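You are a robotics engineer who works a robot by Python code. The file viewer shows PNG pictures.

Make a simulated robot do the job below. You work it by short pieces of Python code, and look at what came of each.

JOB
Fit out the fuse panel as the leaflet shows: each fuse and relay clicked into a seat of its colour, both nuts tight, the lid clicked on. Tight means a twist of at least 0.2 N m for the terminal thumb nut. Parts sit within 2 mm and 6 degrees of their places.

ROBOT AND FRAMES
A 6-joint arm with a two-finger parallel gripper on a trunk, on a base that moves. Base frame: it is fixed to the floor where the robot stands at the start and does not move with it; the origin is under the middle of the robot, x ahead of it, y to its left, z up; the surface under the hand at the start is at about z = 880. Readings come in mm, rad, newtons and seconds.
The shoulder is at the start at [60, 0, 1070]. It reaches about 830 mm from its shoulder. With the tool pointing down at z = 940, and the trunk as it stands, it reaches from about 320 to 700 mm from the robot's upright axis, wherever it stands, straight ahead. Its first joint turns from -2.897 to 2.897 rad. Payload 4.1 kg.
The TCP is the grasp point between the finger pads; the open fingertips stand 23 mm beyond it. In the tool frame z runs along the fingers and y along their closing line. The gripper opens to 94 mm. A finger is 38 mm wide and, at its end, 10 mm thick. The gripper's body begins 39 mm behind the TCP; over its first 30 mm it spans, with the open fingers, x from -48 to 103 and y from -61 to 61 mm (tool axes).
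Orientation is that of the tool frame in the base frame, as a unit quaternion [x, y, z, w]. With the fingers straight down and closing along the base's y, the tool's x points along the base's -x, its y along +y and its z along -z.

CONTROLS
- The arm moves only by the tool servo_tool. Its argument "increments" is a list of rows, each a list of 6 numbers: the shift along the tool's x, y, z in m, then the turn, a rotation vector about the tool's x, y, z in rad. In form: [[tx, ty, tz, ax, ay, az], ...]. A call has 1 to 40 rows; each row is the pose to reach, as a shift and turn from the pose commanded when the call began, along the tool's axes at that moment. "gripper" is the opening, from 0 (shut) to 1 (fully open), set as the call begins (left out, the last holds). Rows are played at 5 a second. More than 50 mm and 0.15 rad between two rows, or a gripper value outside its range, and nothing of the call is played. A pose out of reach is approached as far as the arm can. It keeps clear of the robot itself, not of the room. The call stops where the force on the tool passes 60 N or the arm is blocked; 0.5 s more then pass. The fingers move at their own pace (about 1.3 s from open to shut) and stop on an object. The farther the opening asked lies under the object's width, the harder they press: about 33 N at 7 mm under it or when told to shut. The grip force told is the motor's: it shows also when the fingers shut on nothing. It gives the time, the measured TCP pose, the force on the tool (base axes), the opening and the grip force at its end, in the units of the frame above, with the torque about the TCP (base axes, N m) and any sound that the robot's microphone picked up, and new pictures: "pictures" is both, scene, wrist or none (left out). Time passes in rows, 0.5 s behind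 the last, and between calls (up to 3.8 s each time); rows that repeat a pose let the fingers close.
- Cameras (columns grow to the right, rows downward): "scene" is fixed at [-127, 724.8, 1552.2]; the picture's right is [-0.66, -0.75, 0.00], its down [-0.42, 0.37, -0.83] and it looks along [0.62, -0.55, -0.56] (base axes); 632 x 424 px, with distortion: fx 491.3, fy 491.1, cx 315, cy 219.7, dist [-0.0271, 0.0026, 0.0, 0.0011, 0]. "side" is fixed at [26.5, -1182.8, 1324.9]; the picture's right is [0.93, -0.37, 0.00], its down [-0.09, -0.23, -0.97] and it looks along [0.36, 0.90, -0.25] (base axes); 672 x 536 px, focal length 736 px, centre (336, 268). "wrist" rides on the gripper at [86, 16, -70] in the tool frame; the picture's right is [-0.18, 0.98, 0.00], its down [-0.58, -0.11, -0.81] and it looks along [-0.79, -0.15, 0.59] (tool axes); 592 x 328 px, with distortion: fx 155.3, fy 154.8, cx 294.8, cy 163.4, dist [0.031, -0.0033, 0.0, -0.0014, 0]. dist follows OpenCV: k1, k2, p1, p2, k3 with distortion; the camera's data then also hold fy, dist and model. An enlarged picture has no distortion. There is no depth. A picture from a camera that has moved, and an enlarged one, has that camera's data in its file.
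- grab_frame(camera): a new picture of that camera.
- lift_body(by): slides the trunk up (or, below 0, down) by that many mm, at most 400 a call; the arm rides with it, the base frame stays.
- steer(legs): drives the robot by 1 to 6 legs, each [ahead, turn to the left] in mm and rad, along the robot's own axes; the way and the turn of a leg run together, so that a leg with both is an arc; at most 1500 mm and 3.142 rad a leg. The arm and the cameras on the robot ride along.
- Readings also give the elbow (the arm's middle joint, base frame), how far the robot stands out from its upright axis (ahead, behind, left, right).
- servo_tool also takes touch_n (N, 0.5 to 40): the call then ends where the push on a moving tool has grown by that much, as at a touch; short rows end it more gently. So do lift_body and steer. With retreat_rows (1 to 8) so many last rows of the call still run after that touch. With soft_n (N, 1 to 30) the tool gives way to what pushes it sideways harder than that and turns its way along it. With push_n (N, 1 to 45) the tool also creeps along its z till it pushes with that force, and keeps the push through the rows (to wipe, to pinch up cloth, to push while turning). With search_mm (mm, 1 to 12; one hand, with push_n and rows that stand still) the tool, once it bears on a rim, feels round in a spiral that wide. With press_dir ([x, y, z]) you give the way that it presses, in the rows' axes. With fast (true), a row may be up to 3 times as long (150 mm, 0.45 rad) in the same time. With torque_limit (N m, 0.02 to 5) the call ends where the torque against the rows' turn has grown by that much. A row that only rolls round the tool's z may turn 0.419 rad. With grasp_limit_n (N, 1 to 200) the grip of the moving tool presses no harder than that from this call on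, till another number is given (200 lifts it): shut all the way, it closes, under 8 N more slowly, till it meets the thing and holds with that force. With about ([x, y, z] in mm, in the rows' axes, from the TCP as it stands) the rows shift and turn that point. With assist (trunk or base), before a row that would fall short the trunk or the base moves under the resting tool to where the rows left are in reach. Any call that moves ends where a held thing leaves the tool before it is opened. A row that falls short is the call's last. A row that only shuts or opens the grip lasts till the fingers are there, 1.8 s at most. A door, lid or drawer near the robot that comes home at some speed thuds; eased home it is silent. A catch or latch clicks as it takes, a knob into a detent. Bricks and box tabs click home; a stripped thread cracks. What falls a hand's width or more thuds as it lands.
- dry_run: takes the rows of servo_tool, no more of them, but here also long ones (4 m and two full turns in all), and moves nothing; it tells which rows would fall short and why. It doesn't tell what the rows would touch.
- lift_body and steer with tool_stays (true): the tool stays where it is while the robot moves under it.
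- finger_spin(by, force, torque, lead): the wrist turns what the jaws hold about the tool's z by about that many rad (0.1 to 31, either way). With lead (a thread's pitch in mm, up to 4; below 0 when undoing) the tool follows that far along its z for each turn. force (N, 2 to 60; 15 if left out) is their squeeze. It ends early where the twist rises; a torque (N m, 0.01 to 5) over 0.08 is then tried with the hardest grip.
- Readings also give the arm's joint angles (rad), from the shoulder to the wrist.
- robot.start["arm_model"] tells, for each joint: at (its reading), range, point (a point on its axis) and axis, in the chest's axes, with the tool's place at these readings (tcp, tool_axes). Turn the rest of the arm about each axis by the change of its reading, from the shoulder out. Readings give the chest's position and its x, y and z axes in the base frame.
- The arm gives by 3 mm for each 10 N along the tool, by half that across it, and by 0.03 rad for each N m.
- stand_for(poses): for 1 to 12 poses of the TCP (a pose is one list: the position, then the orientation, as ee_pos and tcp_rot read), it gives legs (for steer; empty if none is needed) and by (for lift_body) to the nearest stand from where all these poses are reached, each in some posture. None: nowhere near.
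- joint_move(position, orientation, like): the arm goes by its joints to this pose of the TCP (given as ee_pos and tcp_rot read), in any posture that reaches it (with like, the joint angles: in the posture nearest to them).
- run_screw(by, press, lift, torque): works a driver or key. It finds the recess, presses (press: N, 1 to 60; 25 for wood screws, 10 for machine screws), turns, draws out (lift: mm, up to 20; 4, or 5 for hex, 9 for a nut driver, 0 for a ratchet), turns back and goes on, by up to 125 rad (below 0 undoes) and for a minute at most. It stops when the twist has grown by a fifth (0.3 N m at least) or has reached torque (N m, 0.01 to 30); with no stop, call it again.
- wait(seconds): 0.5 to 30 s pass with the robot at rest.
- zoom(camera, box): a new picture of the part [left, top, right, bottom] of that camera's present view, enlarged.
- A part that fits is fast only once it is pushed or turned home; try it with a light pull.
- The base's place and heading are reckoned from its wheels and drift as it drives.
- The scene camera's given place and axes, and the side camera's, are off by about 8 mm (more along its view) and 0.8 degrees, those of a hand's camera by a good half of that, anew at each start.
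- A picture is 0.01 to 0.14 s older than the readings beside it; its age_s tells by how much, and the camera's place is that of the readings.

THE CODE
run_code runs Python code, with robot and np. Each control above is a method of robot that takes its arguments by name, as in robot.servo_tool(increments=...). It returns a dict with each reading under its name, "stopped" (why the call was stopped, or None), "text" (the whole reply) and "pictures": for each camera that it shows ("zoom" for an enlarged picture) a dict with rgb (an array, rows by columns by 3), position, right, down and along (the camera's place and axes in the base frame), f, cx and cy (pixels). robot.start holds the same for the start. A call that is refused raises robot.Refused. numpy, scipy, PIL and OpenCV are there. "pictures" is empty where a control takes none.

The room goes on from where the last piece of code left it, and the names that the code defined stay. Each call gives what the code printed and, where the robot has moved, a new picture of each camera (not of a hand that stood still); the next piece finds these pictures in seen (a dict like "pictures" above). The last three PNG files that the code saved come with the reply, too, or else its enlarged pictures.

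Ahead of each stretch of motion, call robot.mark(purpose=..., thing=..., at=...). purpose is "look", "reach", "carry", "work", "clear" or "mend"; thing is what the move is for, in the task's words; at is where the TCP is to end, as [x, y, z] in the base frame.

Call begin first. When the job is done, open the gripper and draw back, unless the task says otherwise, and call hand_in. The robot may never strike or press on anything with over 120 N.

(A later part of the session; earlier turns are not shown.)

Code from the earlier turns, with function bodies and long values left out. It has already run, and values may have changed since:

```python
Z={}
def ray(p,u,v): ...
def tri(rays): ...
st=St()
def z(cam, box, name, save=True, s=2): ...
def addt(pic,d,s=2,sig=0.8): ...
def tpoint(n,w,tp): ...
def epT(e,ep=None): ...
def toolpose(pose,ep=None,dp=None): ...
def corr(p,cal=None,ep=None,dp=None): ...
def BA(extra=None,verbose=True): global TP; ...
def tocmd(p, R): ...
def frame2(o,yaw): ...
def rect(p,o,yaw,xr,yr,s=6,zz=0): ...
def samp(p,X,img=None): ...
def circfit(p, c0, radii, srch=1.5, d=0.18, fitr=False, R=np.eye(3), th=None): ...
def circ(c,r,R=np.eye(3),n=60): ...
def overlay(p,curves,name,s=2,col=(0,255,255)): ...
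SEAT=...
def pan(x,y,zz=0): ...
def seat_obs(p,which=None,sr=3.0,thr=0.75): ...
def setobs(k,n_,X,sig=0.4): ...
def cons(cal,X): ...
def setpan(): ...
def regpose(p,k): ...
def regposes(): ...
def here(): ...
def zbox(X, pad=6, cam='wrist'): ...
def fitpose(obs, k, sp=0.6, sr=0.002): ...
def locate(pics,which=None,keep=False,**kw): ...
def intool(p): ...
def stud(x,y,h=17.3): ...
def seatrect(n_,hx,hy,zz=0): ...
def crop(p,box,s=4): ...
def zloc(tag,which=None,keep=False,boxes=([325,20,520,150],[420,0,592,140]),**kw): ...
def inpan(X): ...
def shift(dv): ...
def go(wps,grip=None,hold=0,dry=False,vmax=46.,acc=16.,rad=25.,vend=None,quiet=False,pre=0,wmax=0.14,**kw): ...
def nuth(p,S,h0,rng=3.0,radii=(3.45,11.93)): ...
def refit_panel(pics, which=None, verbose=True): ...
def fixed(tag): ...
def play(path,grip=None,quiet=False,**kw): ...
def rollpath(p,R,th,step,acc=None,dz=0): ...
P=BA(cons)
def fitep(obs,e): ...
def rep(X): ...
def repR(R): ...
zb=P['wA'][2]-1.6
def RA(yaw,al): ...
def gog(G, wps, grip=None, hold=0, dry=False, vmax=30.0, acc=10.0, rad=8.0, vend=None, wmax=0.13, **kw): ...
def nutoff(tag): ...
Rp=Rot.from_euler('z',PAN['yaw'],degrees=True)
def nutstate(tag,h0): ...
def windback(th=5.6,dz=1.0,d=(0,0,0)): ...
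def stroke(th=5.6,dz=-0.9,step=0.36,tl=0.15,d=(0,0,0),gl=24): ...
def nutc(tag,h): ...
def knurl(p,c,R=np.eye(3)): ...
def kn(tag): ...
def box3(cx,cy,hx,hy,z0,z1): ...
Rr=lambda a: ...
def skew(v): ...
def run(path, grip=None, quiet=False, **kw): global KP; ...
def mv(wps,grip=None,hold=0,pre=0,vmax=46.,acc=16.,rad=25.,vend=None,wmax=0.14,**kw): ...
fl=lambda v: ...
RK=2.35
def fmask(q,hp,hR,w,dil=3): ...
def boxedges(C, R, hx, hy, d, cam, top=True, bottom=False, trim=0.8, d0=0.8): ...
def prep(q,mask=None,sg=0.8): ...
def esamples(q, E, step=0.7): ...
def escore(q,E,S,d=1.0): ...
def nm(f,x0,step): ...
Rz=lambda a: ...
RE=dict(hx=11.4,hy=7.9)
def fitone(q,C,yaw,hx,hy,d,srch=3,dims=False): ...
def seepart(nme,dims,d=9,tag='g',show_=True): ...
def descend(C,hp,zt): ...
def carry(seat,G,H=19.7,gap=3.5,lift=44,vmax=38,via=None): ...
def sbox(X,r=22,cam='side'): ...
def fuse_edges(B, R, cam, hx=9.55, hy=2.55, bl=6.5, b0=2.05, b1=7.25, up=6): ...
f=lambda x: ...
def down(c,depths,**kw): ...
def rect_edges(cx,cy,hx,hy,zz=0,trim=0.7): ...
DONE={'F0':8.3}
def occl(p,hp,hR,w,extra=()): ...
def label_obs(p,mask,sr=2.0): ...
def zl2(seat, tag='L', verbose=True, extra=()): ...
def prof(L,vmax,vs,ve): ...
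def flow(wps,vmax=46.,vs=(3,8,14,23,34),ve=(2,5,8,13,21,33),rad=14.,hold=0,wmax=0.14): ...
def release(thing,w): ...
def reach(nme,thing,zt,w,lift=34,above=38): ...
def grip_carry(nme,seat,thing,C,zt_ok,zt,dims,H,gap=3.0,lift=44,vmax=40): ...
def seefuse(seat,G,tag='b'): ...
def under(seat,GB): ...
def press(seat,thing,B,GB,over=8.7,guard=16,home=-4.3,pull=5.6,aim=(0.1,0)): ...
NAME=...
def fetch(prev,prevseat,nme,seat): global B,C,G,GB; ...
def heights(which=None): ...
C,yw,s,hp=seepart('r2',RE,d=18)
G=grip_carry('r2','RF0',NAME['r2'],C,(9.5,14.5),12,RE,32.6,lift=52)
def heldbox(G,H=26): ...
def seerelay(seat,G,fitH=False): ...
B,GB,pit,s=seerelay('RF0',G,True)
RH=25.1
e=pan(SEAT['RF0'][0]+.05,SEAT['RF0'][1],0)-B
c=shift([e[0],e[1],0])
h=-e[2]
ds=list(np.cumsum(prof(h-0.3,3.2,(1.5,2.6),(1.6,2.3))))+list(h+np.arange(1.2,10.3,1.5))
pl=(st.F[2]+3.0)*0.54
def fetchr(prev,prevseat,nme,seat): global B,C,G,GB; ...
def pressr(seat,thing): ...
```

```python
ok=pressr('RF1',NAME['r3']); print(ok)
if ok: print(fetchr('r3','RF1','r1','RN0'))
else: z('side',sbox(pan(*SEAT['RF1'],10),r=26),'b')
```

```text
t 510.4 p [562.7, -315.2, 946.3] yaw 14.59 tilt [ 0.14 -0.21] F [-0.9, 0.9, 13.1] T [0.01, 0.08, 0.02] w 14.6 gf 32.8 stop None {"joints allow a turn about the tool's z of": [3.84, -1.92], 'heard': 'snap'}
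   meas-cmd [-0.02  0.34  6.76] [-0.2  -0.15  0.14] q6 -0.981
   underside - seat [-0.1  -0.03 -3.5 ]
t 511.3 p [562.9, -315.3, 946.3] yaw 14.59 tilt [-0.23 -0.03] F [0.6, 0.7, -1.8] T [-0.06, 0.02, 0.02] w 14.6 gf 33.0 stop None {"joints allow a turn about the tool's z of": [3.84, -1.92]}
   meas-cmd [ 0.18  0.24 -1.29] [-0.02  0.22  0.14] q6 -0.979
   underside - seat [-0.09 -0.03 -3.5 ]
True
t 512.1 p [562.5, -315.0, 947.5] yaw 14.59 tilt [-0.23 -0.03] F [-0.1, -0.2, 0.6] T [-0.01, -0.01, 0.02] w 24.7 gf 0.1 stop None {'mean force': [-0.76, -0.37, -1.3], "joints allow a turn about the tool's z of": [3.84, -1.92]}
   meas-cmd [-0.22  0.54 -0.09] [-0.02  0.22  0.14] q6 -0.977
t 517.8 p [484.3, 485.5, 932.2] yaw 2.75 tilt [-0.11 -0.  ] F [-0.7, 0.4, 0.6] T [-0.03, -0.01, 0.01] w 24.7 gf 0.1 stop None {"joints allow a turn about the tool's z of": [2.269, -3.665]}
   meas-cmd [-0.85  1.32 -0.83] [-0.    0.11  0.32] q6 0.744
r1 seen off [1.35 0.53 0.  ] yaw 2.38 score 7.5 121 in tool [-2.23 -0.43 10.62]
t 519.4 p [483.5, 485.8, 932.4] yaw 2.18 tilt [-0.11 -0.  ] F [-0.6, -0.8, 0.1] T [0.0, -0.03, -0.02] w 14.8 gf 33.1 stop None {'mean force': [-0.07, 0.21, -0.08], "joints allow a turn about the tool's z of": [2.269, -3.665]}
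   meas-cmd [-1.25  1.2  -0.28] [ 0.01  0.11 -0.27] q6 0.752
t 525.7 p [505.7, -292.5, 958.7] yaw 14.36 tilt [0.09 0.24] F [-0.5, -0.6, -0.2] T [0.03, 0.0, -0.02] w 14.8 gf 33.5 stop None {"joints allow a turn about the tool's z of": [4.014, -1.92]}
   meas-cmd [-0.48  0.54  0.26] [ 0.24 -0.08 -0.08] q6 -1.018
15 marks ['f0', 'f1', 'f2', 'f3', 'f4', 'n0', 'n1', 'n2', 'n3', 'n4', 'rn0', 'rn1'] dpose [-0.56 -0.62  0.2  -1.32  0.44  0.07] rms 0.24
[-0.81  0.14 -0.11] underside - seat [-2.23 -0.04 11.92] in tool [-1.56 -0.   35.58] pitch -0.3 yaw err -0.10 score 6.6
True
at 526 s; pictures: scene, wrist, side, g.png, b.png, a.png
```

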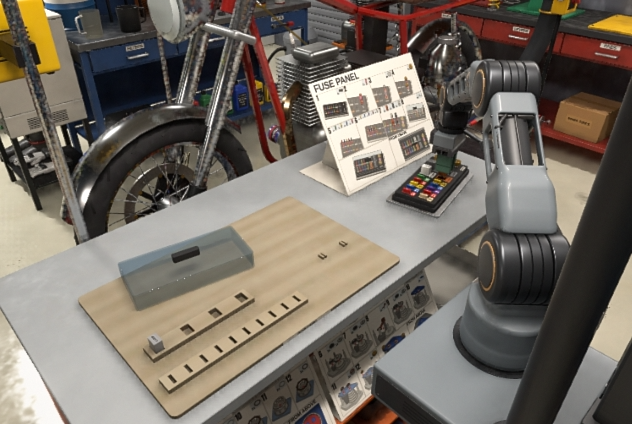

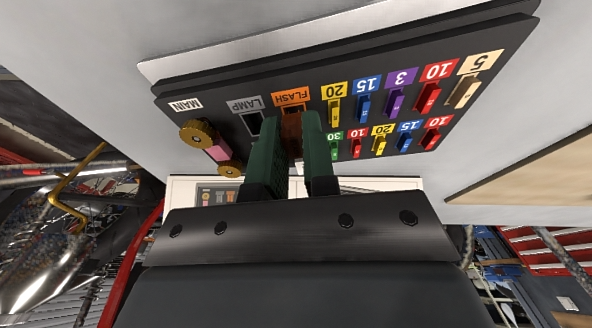

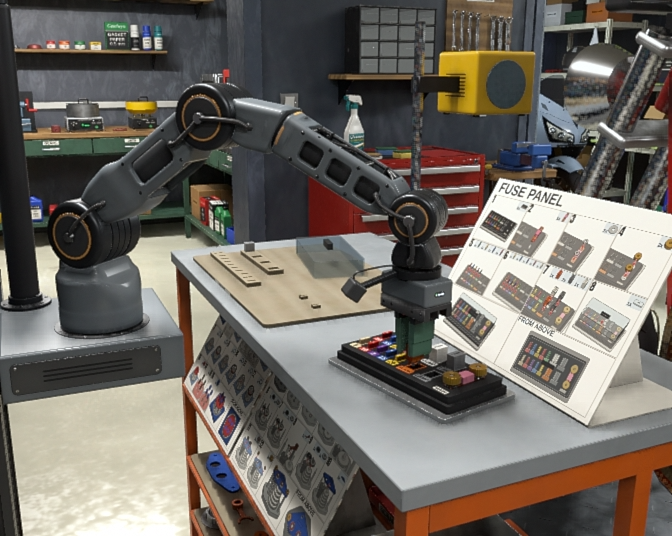

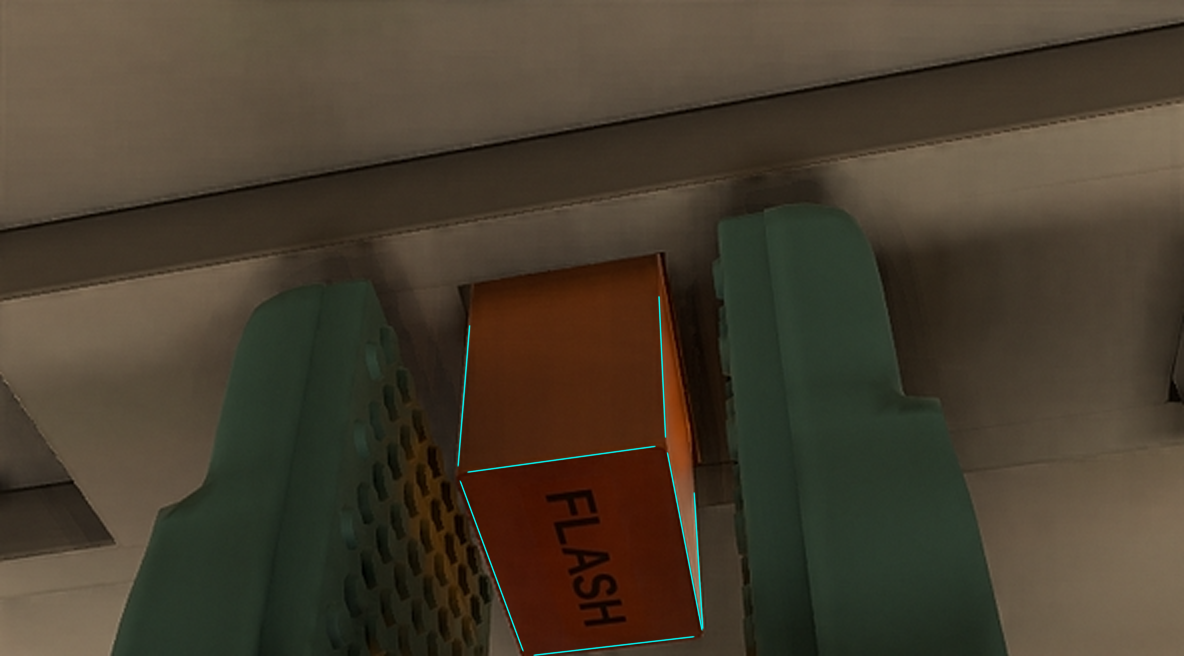

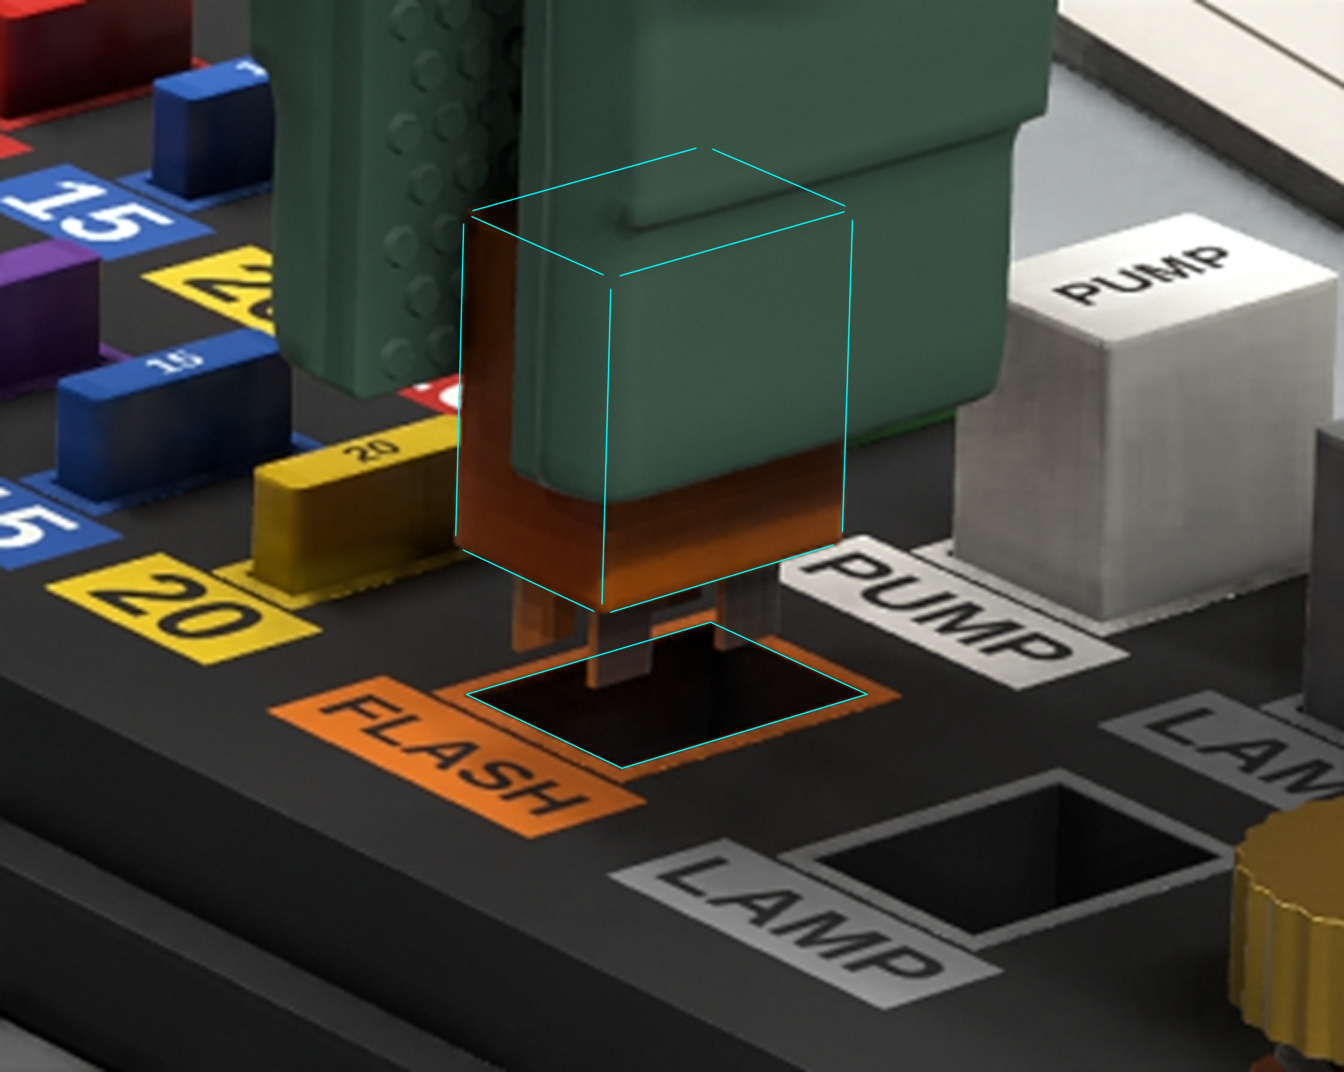

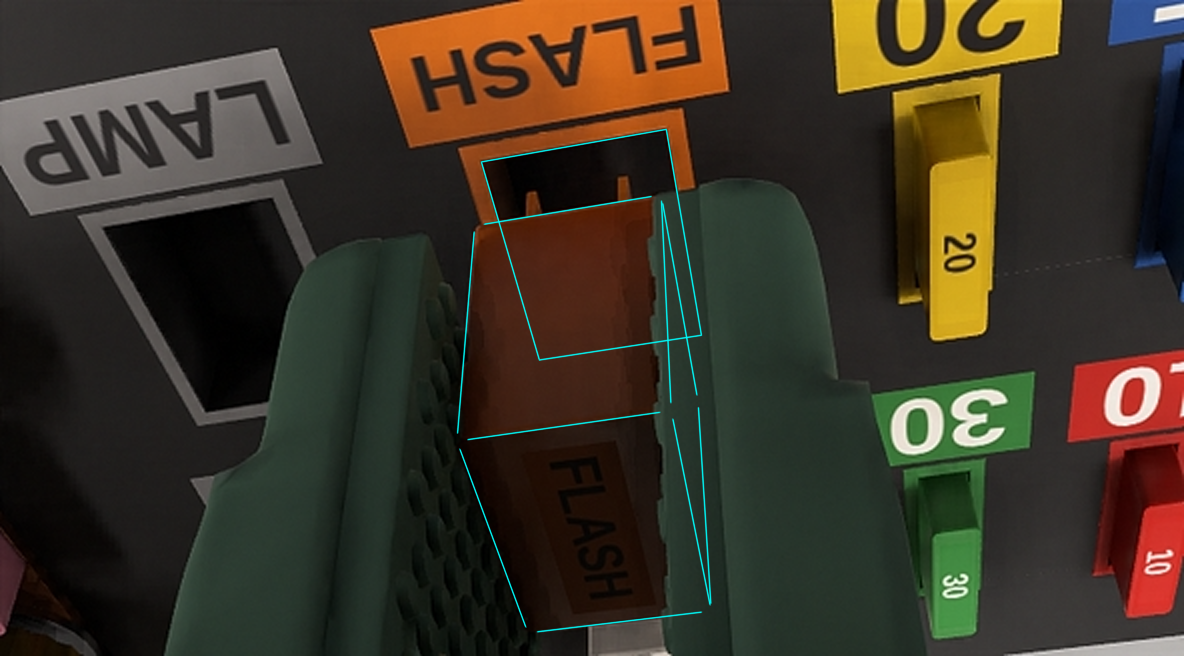

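```python
ok=pressr('RN0',NAME['r1']); print(ok)
if ok: print(fetchr('r1','RN0','r0','RN1'))
else: z('side',sbox(pan(*SEAT['RN0'],10),r=26),'b')
```

```text
t 528.7 p [509.7, -292.9, 943.9] yaw 14.36 tilt [ 0.01 -0.11] F [-4.6, 1.1, 16.1] T [0.04, 0.12, 0.01] w 14.8 gf 33.2 stop None {"joints allow a turn about the tool's z of": [4.014, -1.92], 'heard': 'snap'}
   meas-cmd [ 1.56 -0.62  7.52] [-0.12 -0.01 -0.08] q6 -1.011
   underside - seat [-0.   -0.2  -3.73]
t 529.6 p [509.7, -293.0, 943.9] yaw 14.36 tilt [-0.01  0.11] F [-1.1, -2.7, -3.5] T [-0.1, 0.05, 0.01] w 14.8 gf 33.1 stop None {"joints allow a turn about the tool's z of": [4.014, -1.92]}
   meas-cmd [ 1.56 -0.72 -2.03] [ 0.11  0.02 -0.08] q6 -1.011
   underside - seat [-0.   -0.17 -3.72]
True
t 530.8 p [509.8, -293.0, 944.0] yaw 14.36 tilt [0. 0.] F [-0.4, 0.9, 0.2] T [0.01, 0.01, 0.01] w 24.9 gf 0.3 stop None {'mean force': [-0.04, 0.03, -0.14], "joints allow a turn about the tool's z of": [4.014, -1.92]}
   meas-cmd [ 1.66 -0.72 -1.93] [-0.    0.01 -0.08] q6 -1.012
t 536.7 p [482.2, 542.8, 932.0] yaw 2.18 tilt [0.23 0.  ] F [0.0, 0.2, -0.1] T [0.04, -0.02, -0.02] w 24.9 gf 0.0 stop None {"joints allow a turn about the tool's z of": [2.094, -3.84]}
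   meas-cmd [-0.32 -1.38 -1.04] [ 0.   -0.23 -0.25] q6 0.827
r0 seen off [-0.2   0.56  0.  ] yaw 2.43 score 7.5 169 in tool [-0.18  0.86 10.88]
t 537.7 p [482.2, 542.9, 931.8] yaw 2.29 tilt [0.23 0.  ] F [0.0, -0.5, -0.3] T [0.0, 0.02, 0.0] w 14.7 gf 32.9 stop None {'mean force': [0.24, 0.12, -0.12], "joints allow a turn about the tool's z of": [2.094, -3.84]}
   meas-cmd [-0.22 -0.83 -0.79] [ 0.02 -0.22 -0.13] q6 0.827
t 544.5 p [518.4, -327.0, 957.9] yaw 14.48 tilt [-0.13  0.1 ] F [0.8, 0.0, -0.3] T [-0.01, 0.01, 0.0] w 14.7 gf 32.9 stop None {"joints allow a turn about the tool's z of": [4.014, -1.92]}
   meas-cmd [ 1.25  0.39 -0.8 ] [0.1  0.13 0.03] q6 -1.042
14 marks ['f0', 'f1', 'f2', 'f3', 'f4', 'n1', 'n2', 'n3', 'n4', 'rn0', 'rn1'] dpose [-0.44 -0.43  0.5   0.55 -0.08 -2.32] rms 0.26
[-1.    1.27 -0.05] underside - seat [-0.87 -0.34 11.67] in tool [ 0.76  0.   34.72] pitch -0.1 yaw err -0.13 score 5.2
True
at 545 s; pictures: scene, wrist, side, g.png, b.png, a.png
```

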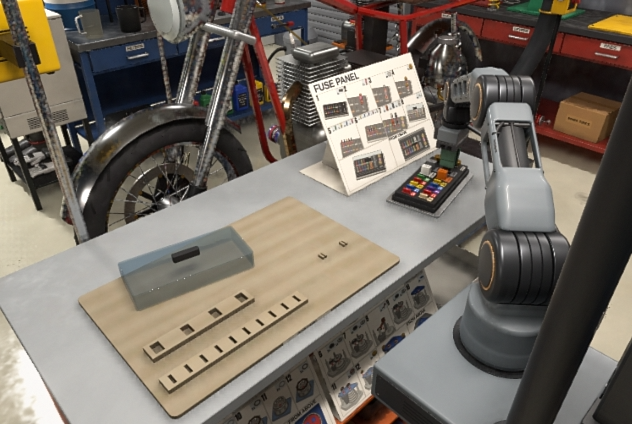

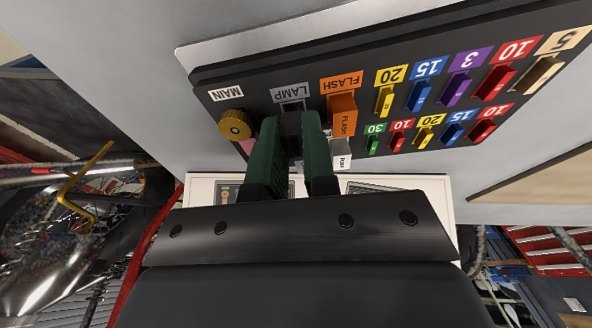

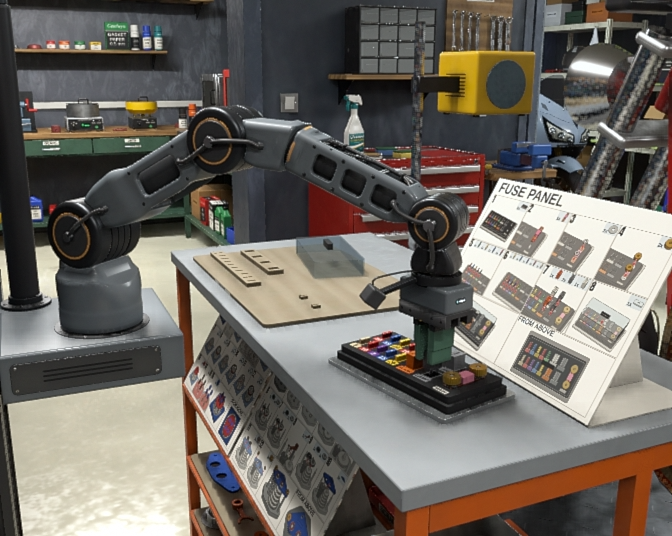

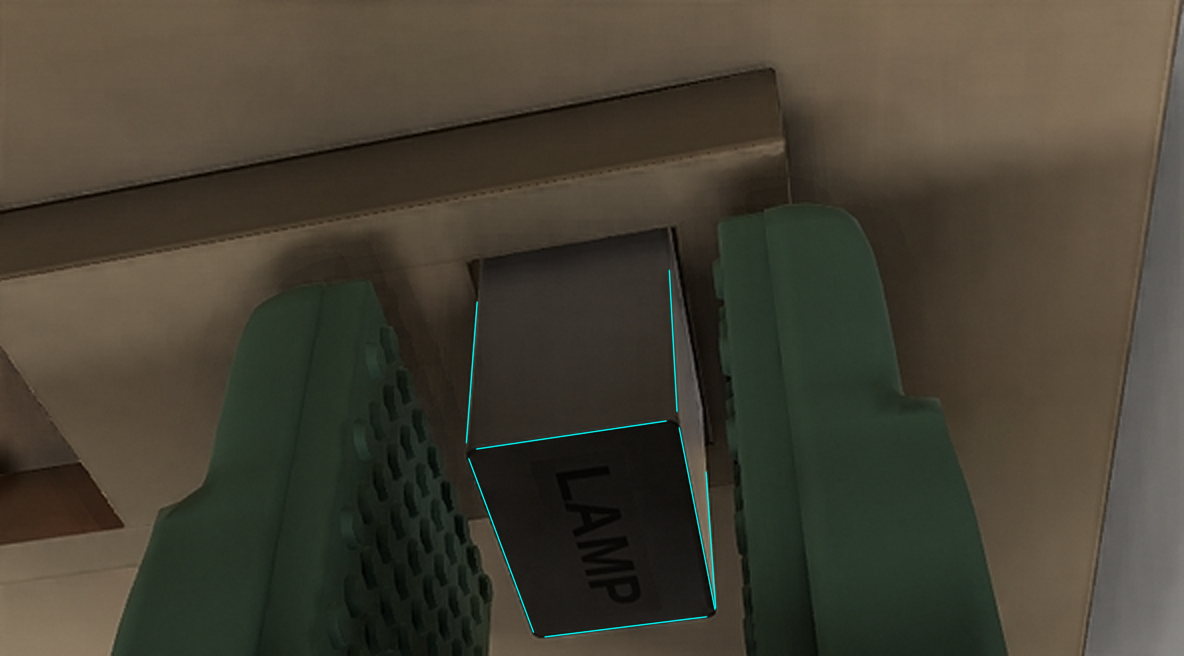

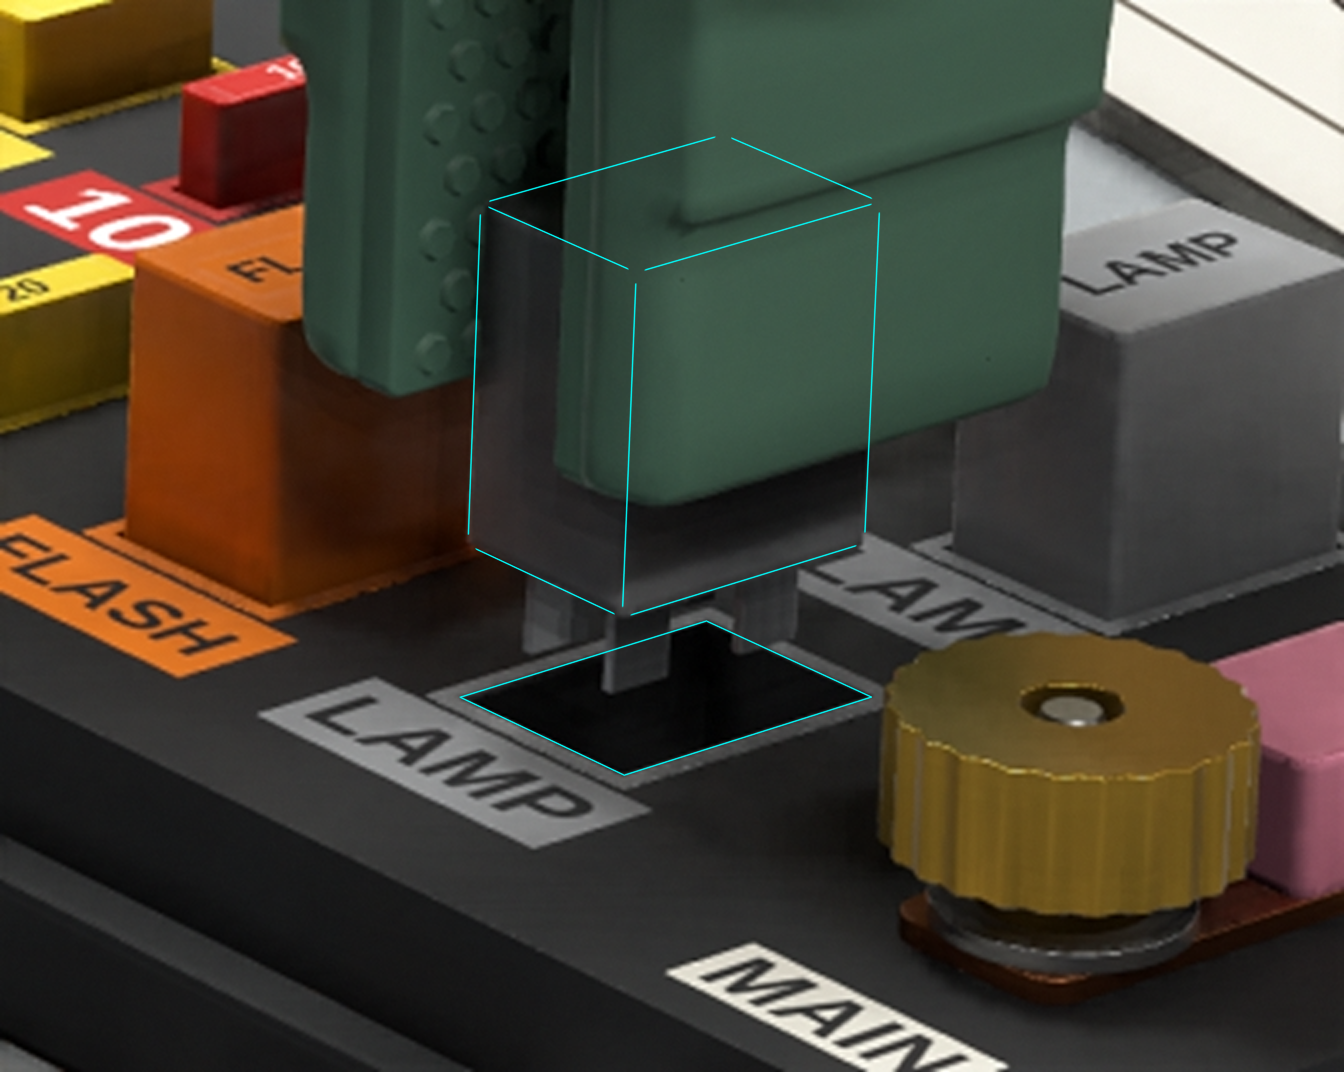

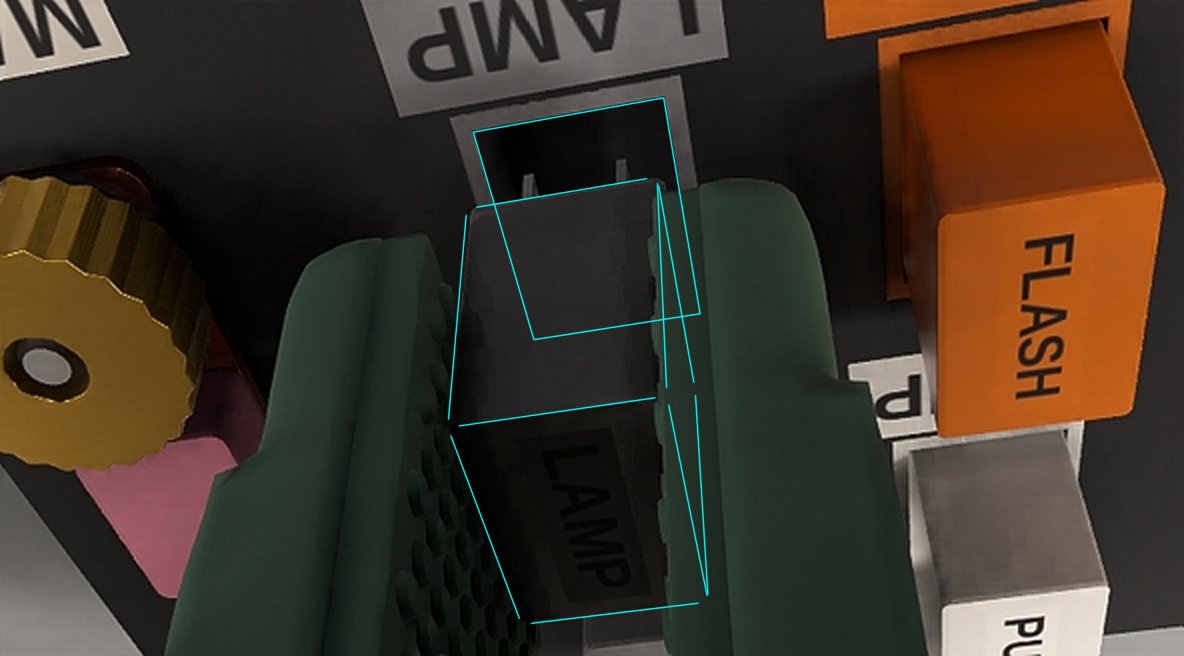

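```python
B=B+Rp.apply([0.15,0.18,0])
ok=pressr('RN1',NAME['r0']); print(ok)
z('scene',[110,215,265,320],'lid1'); z('side',[288,225,378,290],'lid2'); z('side',[555,280,660,365],'lf8')
```

```text
t 547.4 p [517.9, -327.4, 943.0] yaw 14.36 tilt [ 0.14 -0.21] F [-0.7, 0.0, 13.4] T [0.03, 0.05, 0.0] w 14.6 gf 33.0 stop None {"joints allow a turn about the tool's z of": [4.014, -1.92], 'heard': 'snap'}
   meas-cmd [-0.39 -0.46  6.49] [-0.23 -0.15 -0.1 ] q6 -1.038
   underside - seat [-0.43 -0.21 -3.09]
t 548.3 p [518.0, -327.5, 943.0] yaw 14.36 tilt [-0.1  -0.13] F [2.0, -2.4, -4.4] T [-0.05, -0.1, -0.01] w 14.6 gf 32.3 stop None {"joints allow a turn about the tool's z of": [4.014, -1.92]}
   meas-cmd [-0.29 -0.56 -1.71] [-0.14  0.09 -0.1 ] q6 -1.04
   underside - seat [-0.44 -0.23 -3.13]
True
at 548 s; pictures: scene, wrist, side, lid1.png, lid2.png, lf8.png
```

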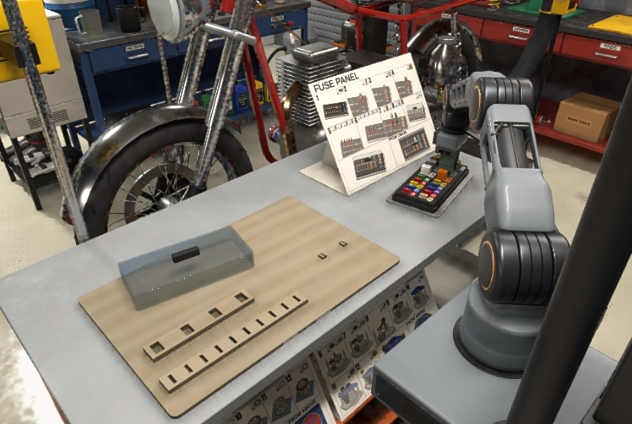

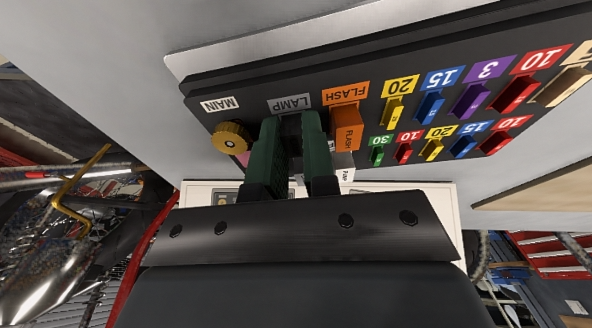

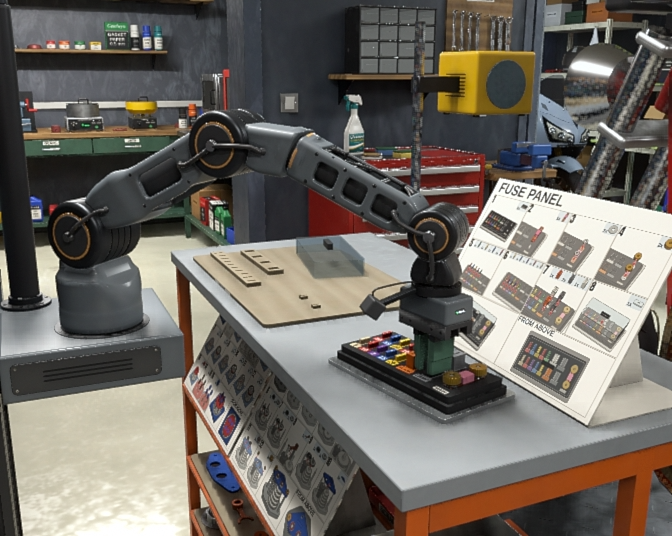

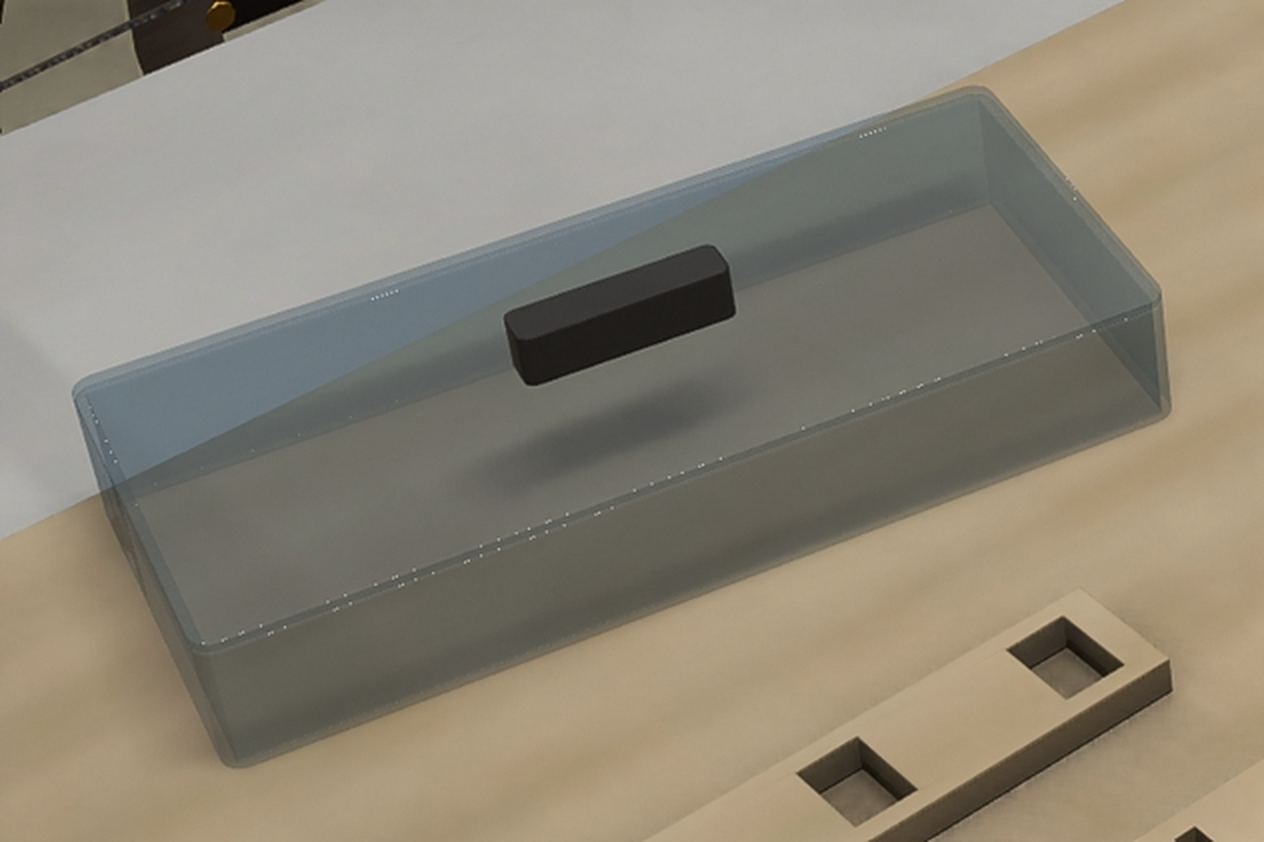

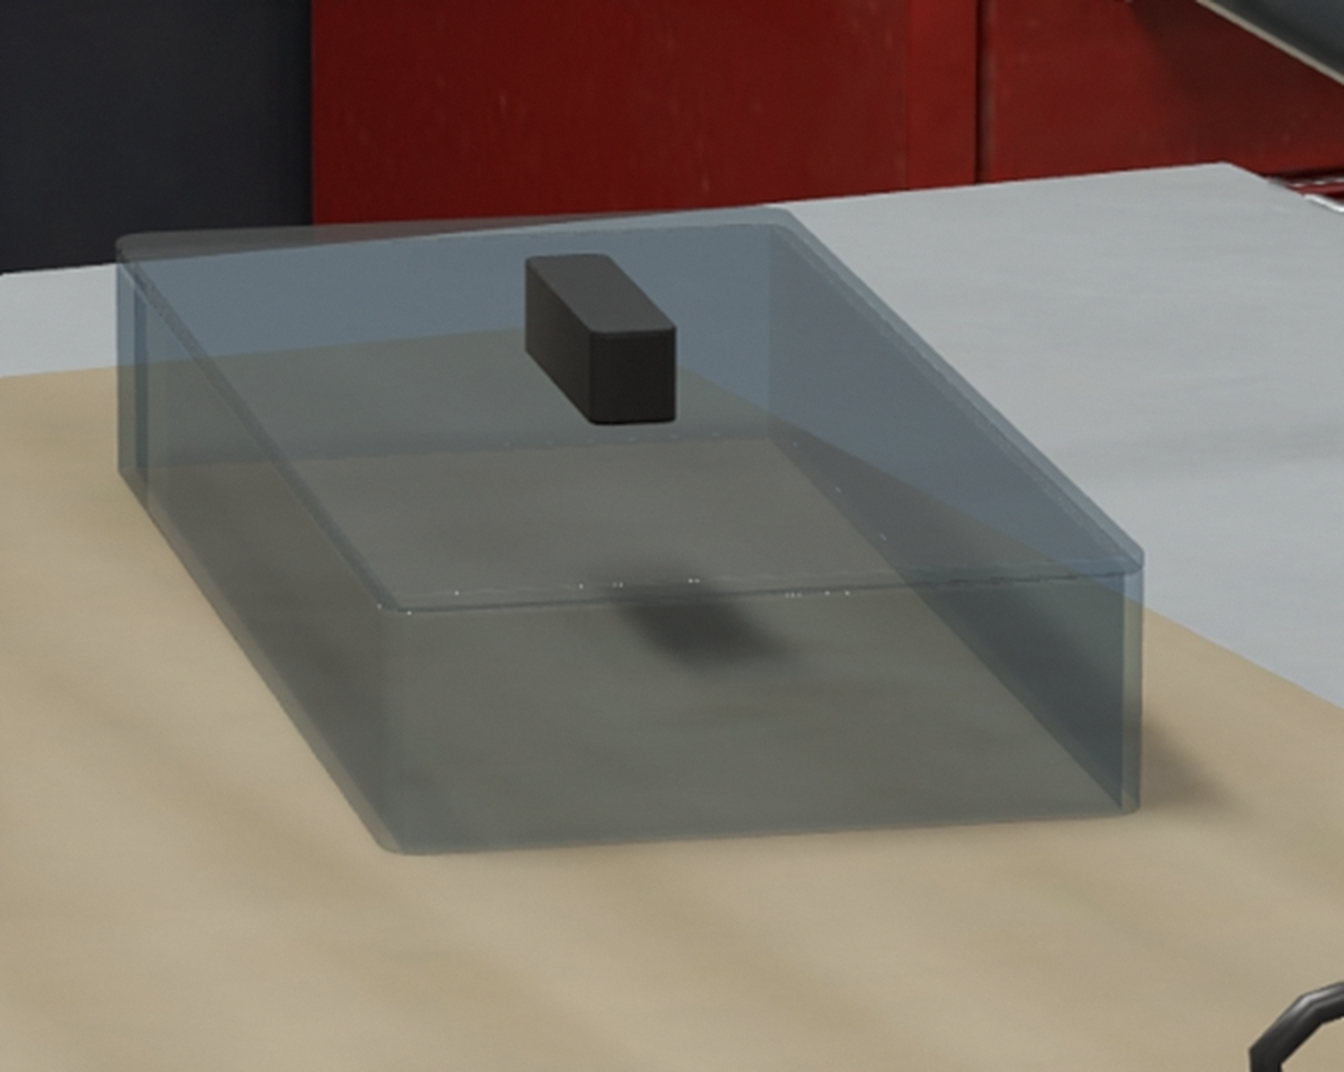

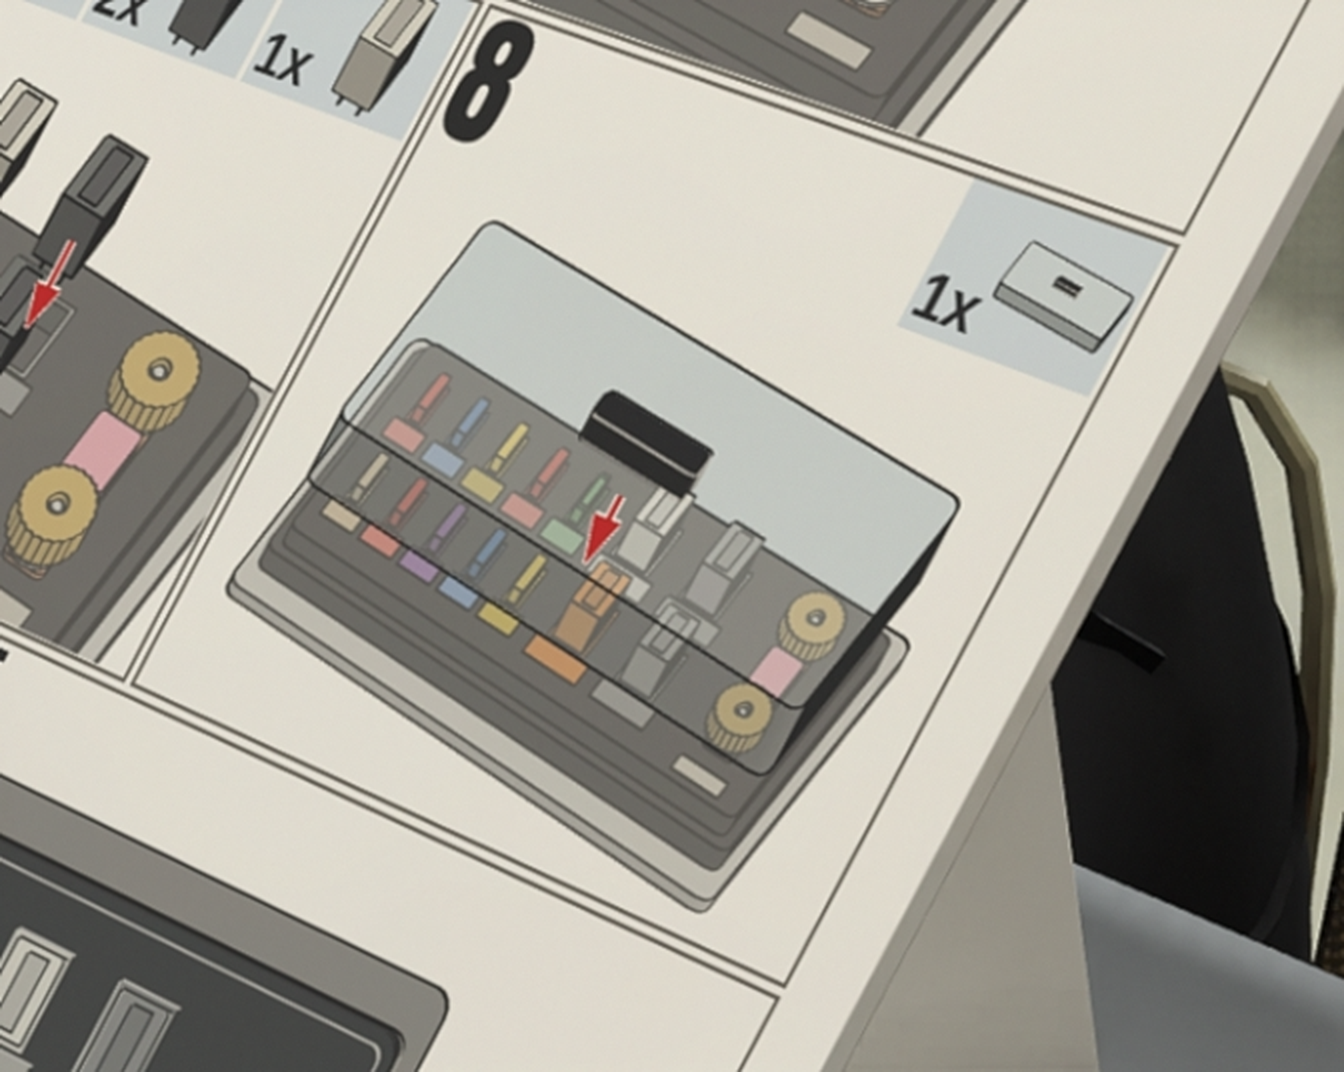

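```python
p1,p2=corr(Z['lid1']),corr(Z['lid2']); qs=[prep(p1),prep(p2)]
# first guess from picked corners (pixels of the doubled pictures)
A=[tri([ray(p1,u1/2,v1/2),ray(p2,u2/2,v2/2)]) for (u1,v1,u2,v2) in [(200,652,114,238),(1165,295,386,606),(985,82,1148,560),(68,388,786,206)]]
print([(a[0].round(1),np.round(a[1],1)) for a in A]); Cs=np.array([a[0] for a in A]); c0=Cs.mean(0)
d=(Cs[0]-Cs[1]+Cs[3]-Cs[2])/2; yaw0=np.degrees(np.arctan2(-d[0],d[1])); hy0=np.linalg.norm(d)/2; hx0=np.linalg.norm((Cs[3]-Cs[0]+Cs[2]-Cs[1])/2)/2
print(c0,yaw0,hx0,hy0)
def rbox(C,R,hx,hy,d,cam,r=3.,sil=True,top=True,bottom=True):
    # outline edges of a box with rounded upright corners
    v=R.inv().apply(cam-C); E=[]
    for a,b in((1,0),(-1,0),(0,1),(0,-1)):
        front=(a*v[0]>hx) if a else (b*v[1]>hy)
        A,B=(np.array([a*hx,-hy+r+1,0.]),np.array([a*hx,hy-r-1,0.])) if a else (np.array([-hx+r+1,b*hy,0.]),np.array([hx-r-1,b*hy,0.]))
        if top and (not front or not sil): E.append((A,B))
        if bottom and front: E.append((A-[0,0,d],B-[0,0,d]))
    for a in(-1,1):
        for b in(-1,1):
            if (a*v[0]>hx)!=(b*v[1]>hy):
                c=np.array([a*(hx-r),b*(hy-r),0.]); w=v[:2]-c[:2]; n=np.array([-w[1],w[0]])/np.linalg.norm(w); n*=np.sign(n@[a,b]); c[:2]+=n*r
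                E.append((c-[0,0,2.5],c-[0,0,d-1.5]))
    return [(C+R.apply(a),C+R.apply(b)) for a,b in E]
def fitbox(qs,f,x0,steps,st_=1.5,stages=(4,2,1)):
    x=np.array(x0,float); steps=np.array(steps,float)
    for dd in stages:
        Ss=[esamples(q,f(x,q),st_) for q in qs]; ns=[len(f(x,q)) for q in qs]
        def cost(y):
            Es=[f(x+y*steps,q) for q in qs]
            if [len(E) for E in Es]!=ns: return 0
            return -np.concatenate([escore(q,E,S,dd) for q,E,S in zip(qs,Es,Ss) if len(S[0])]).mean()
        for k in range(2):
            y,s=nm(cost,np.zeros(len(x)),0.25*dd); x=x+y*steps
    return x,s
f=lambda x,q:rbox(np.array(x[:3]),Rz(x[3]),x[4],x[5],x[2]-x[6],q['position'],r=4)
xl,s=fitbox(qs,f,[*c0,yaw0,hx0,hy0,zb],[1,1,1,.3,1,1,1]); print('lid',xl.round(2),s)
fh=lambda x,q:rbox(np.array(x[:3]),Rz(x[3]),x[4],x[5],x[6],q['position'],r=3)
xh,s=fitbox(qs,fh,[*P['handle'],xl[3],7,25,16],[1,1,1,1,1,1,1],0.6); print('handle',xh.round(2),s)
for p,q,t in zip((p1,p2),qs,'ab'): overlay(p,[list(e) for e in f(xl,q)+fh(xh,q)],t)
```

```text
[(array([598.5, 527.4, 928.2]), array([0.3, 0.3])), (array([559. , 282.5, 927.8]), array([0.8, 0.8])), (array([671.7, 263.3, 928.6]), array([0.1, 0.1])), (array([712.7, 510.3, 928.1]), array([0.7, 0.7]))]
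[635.4656 395.8965 928.1747] -9.29873376153076 57.47996848132714 124.58722278887274
lid [635.46 396.37 928.95  -9.31  57.7  124.82 888.89] 5.920353412628174
handle [635.39 396.21 944.02  -9.21   6.84  27.9   14.79] 8.429874420166016
at 548 s; pictures: a.png, b.png
```

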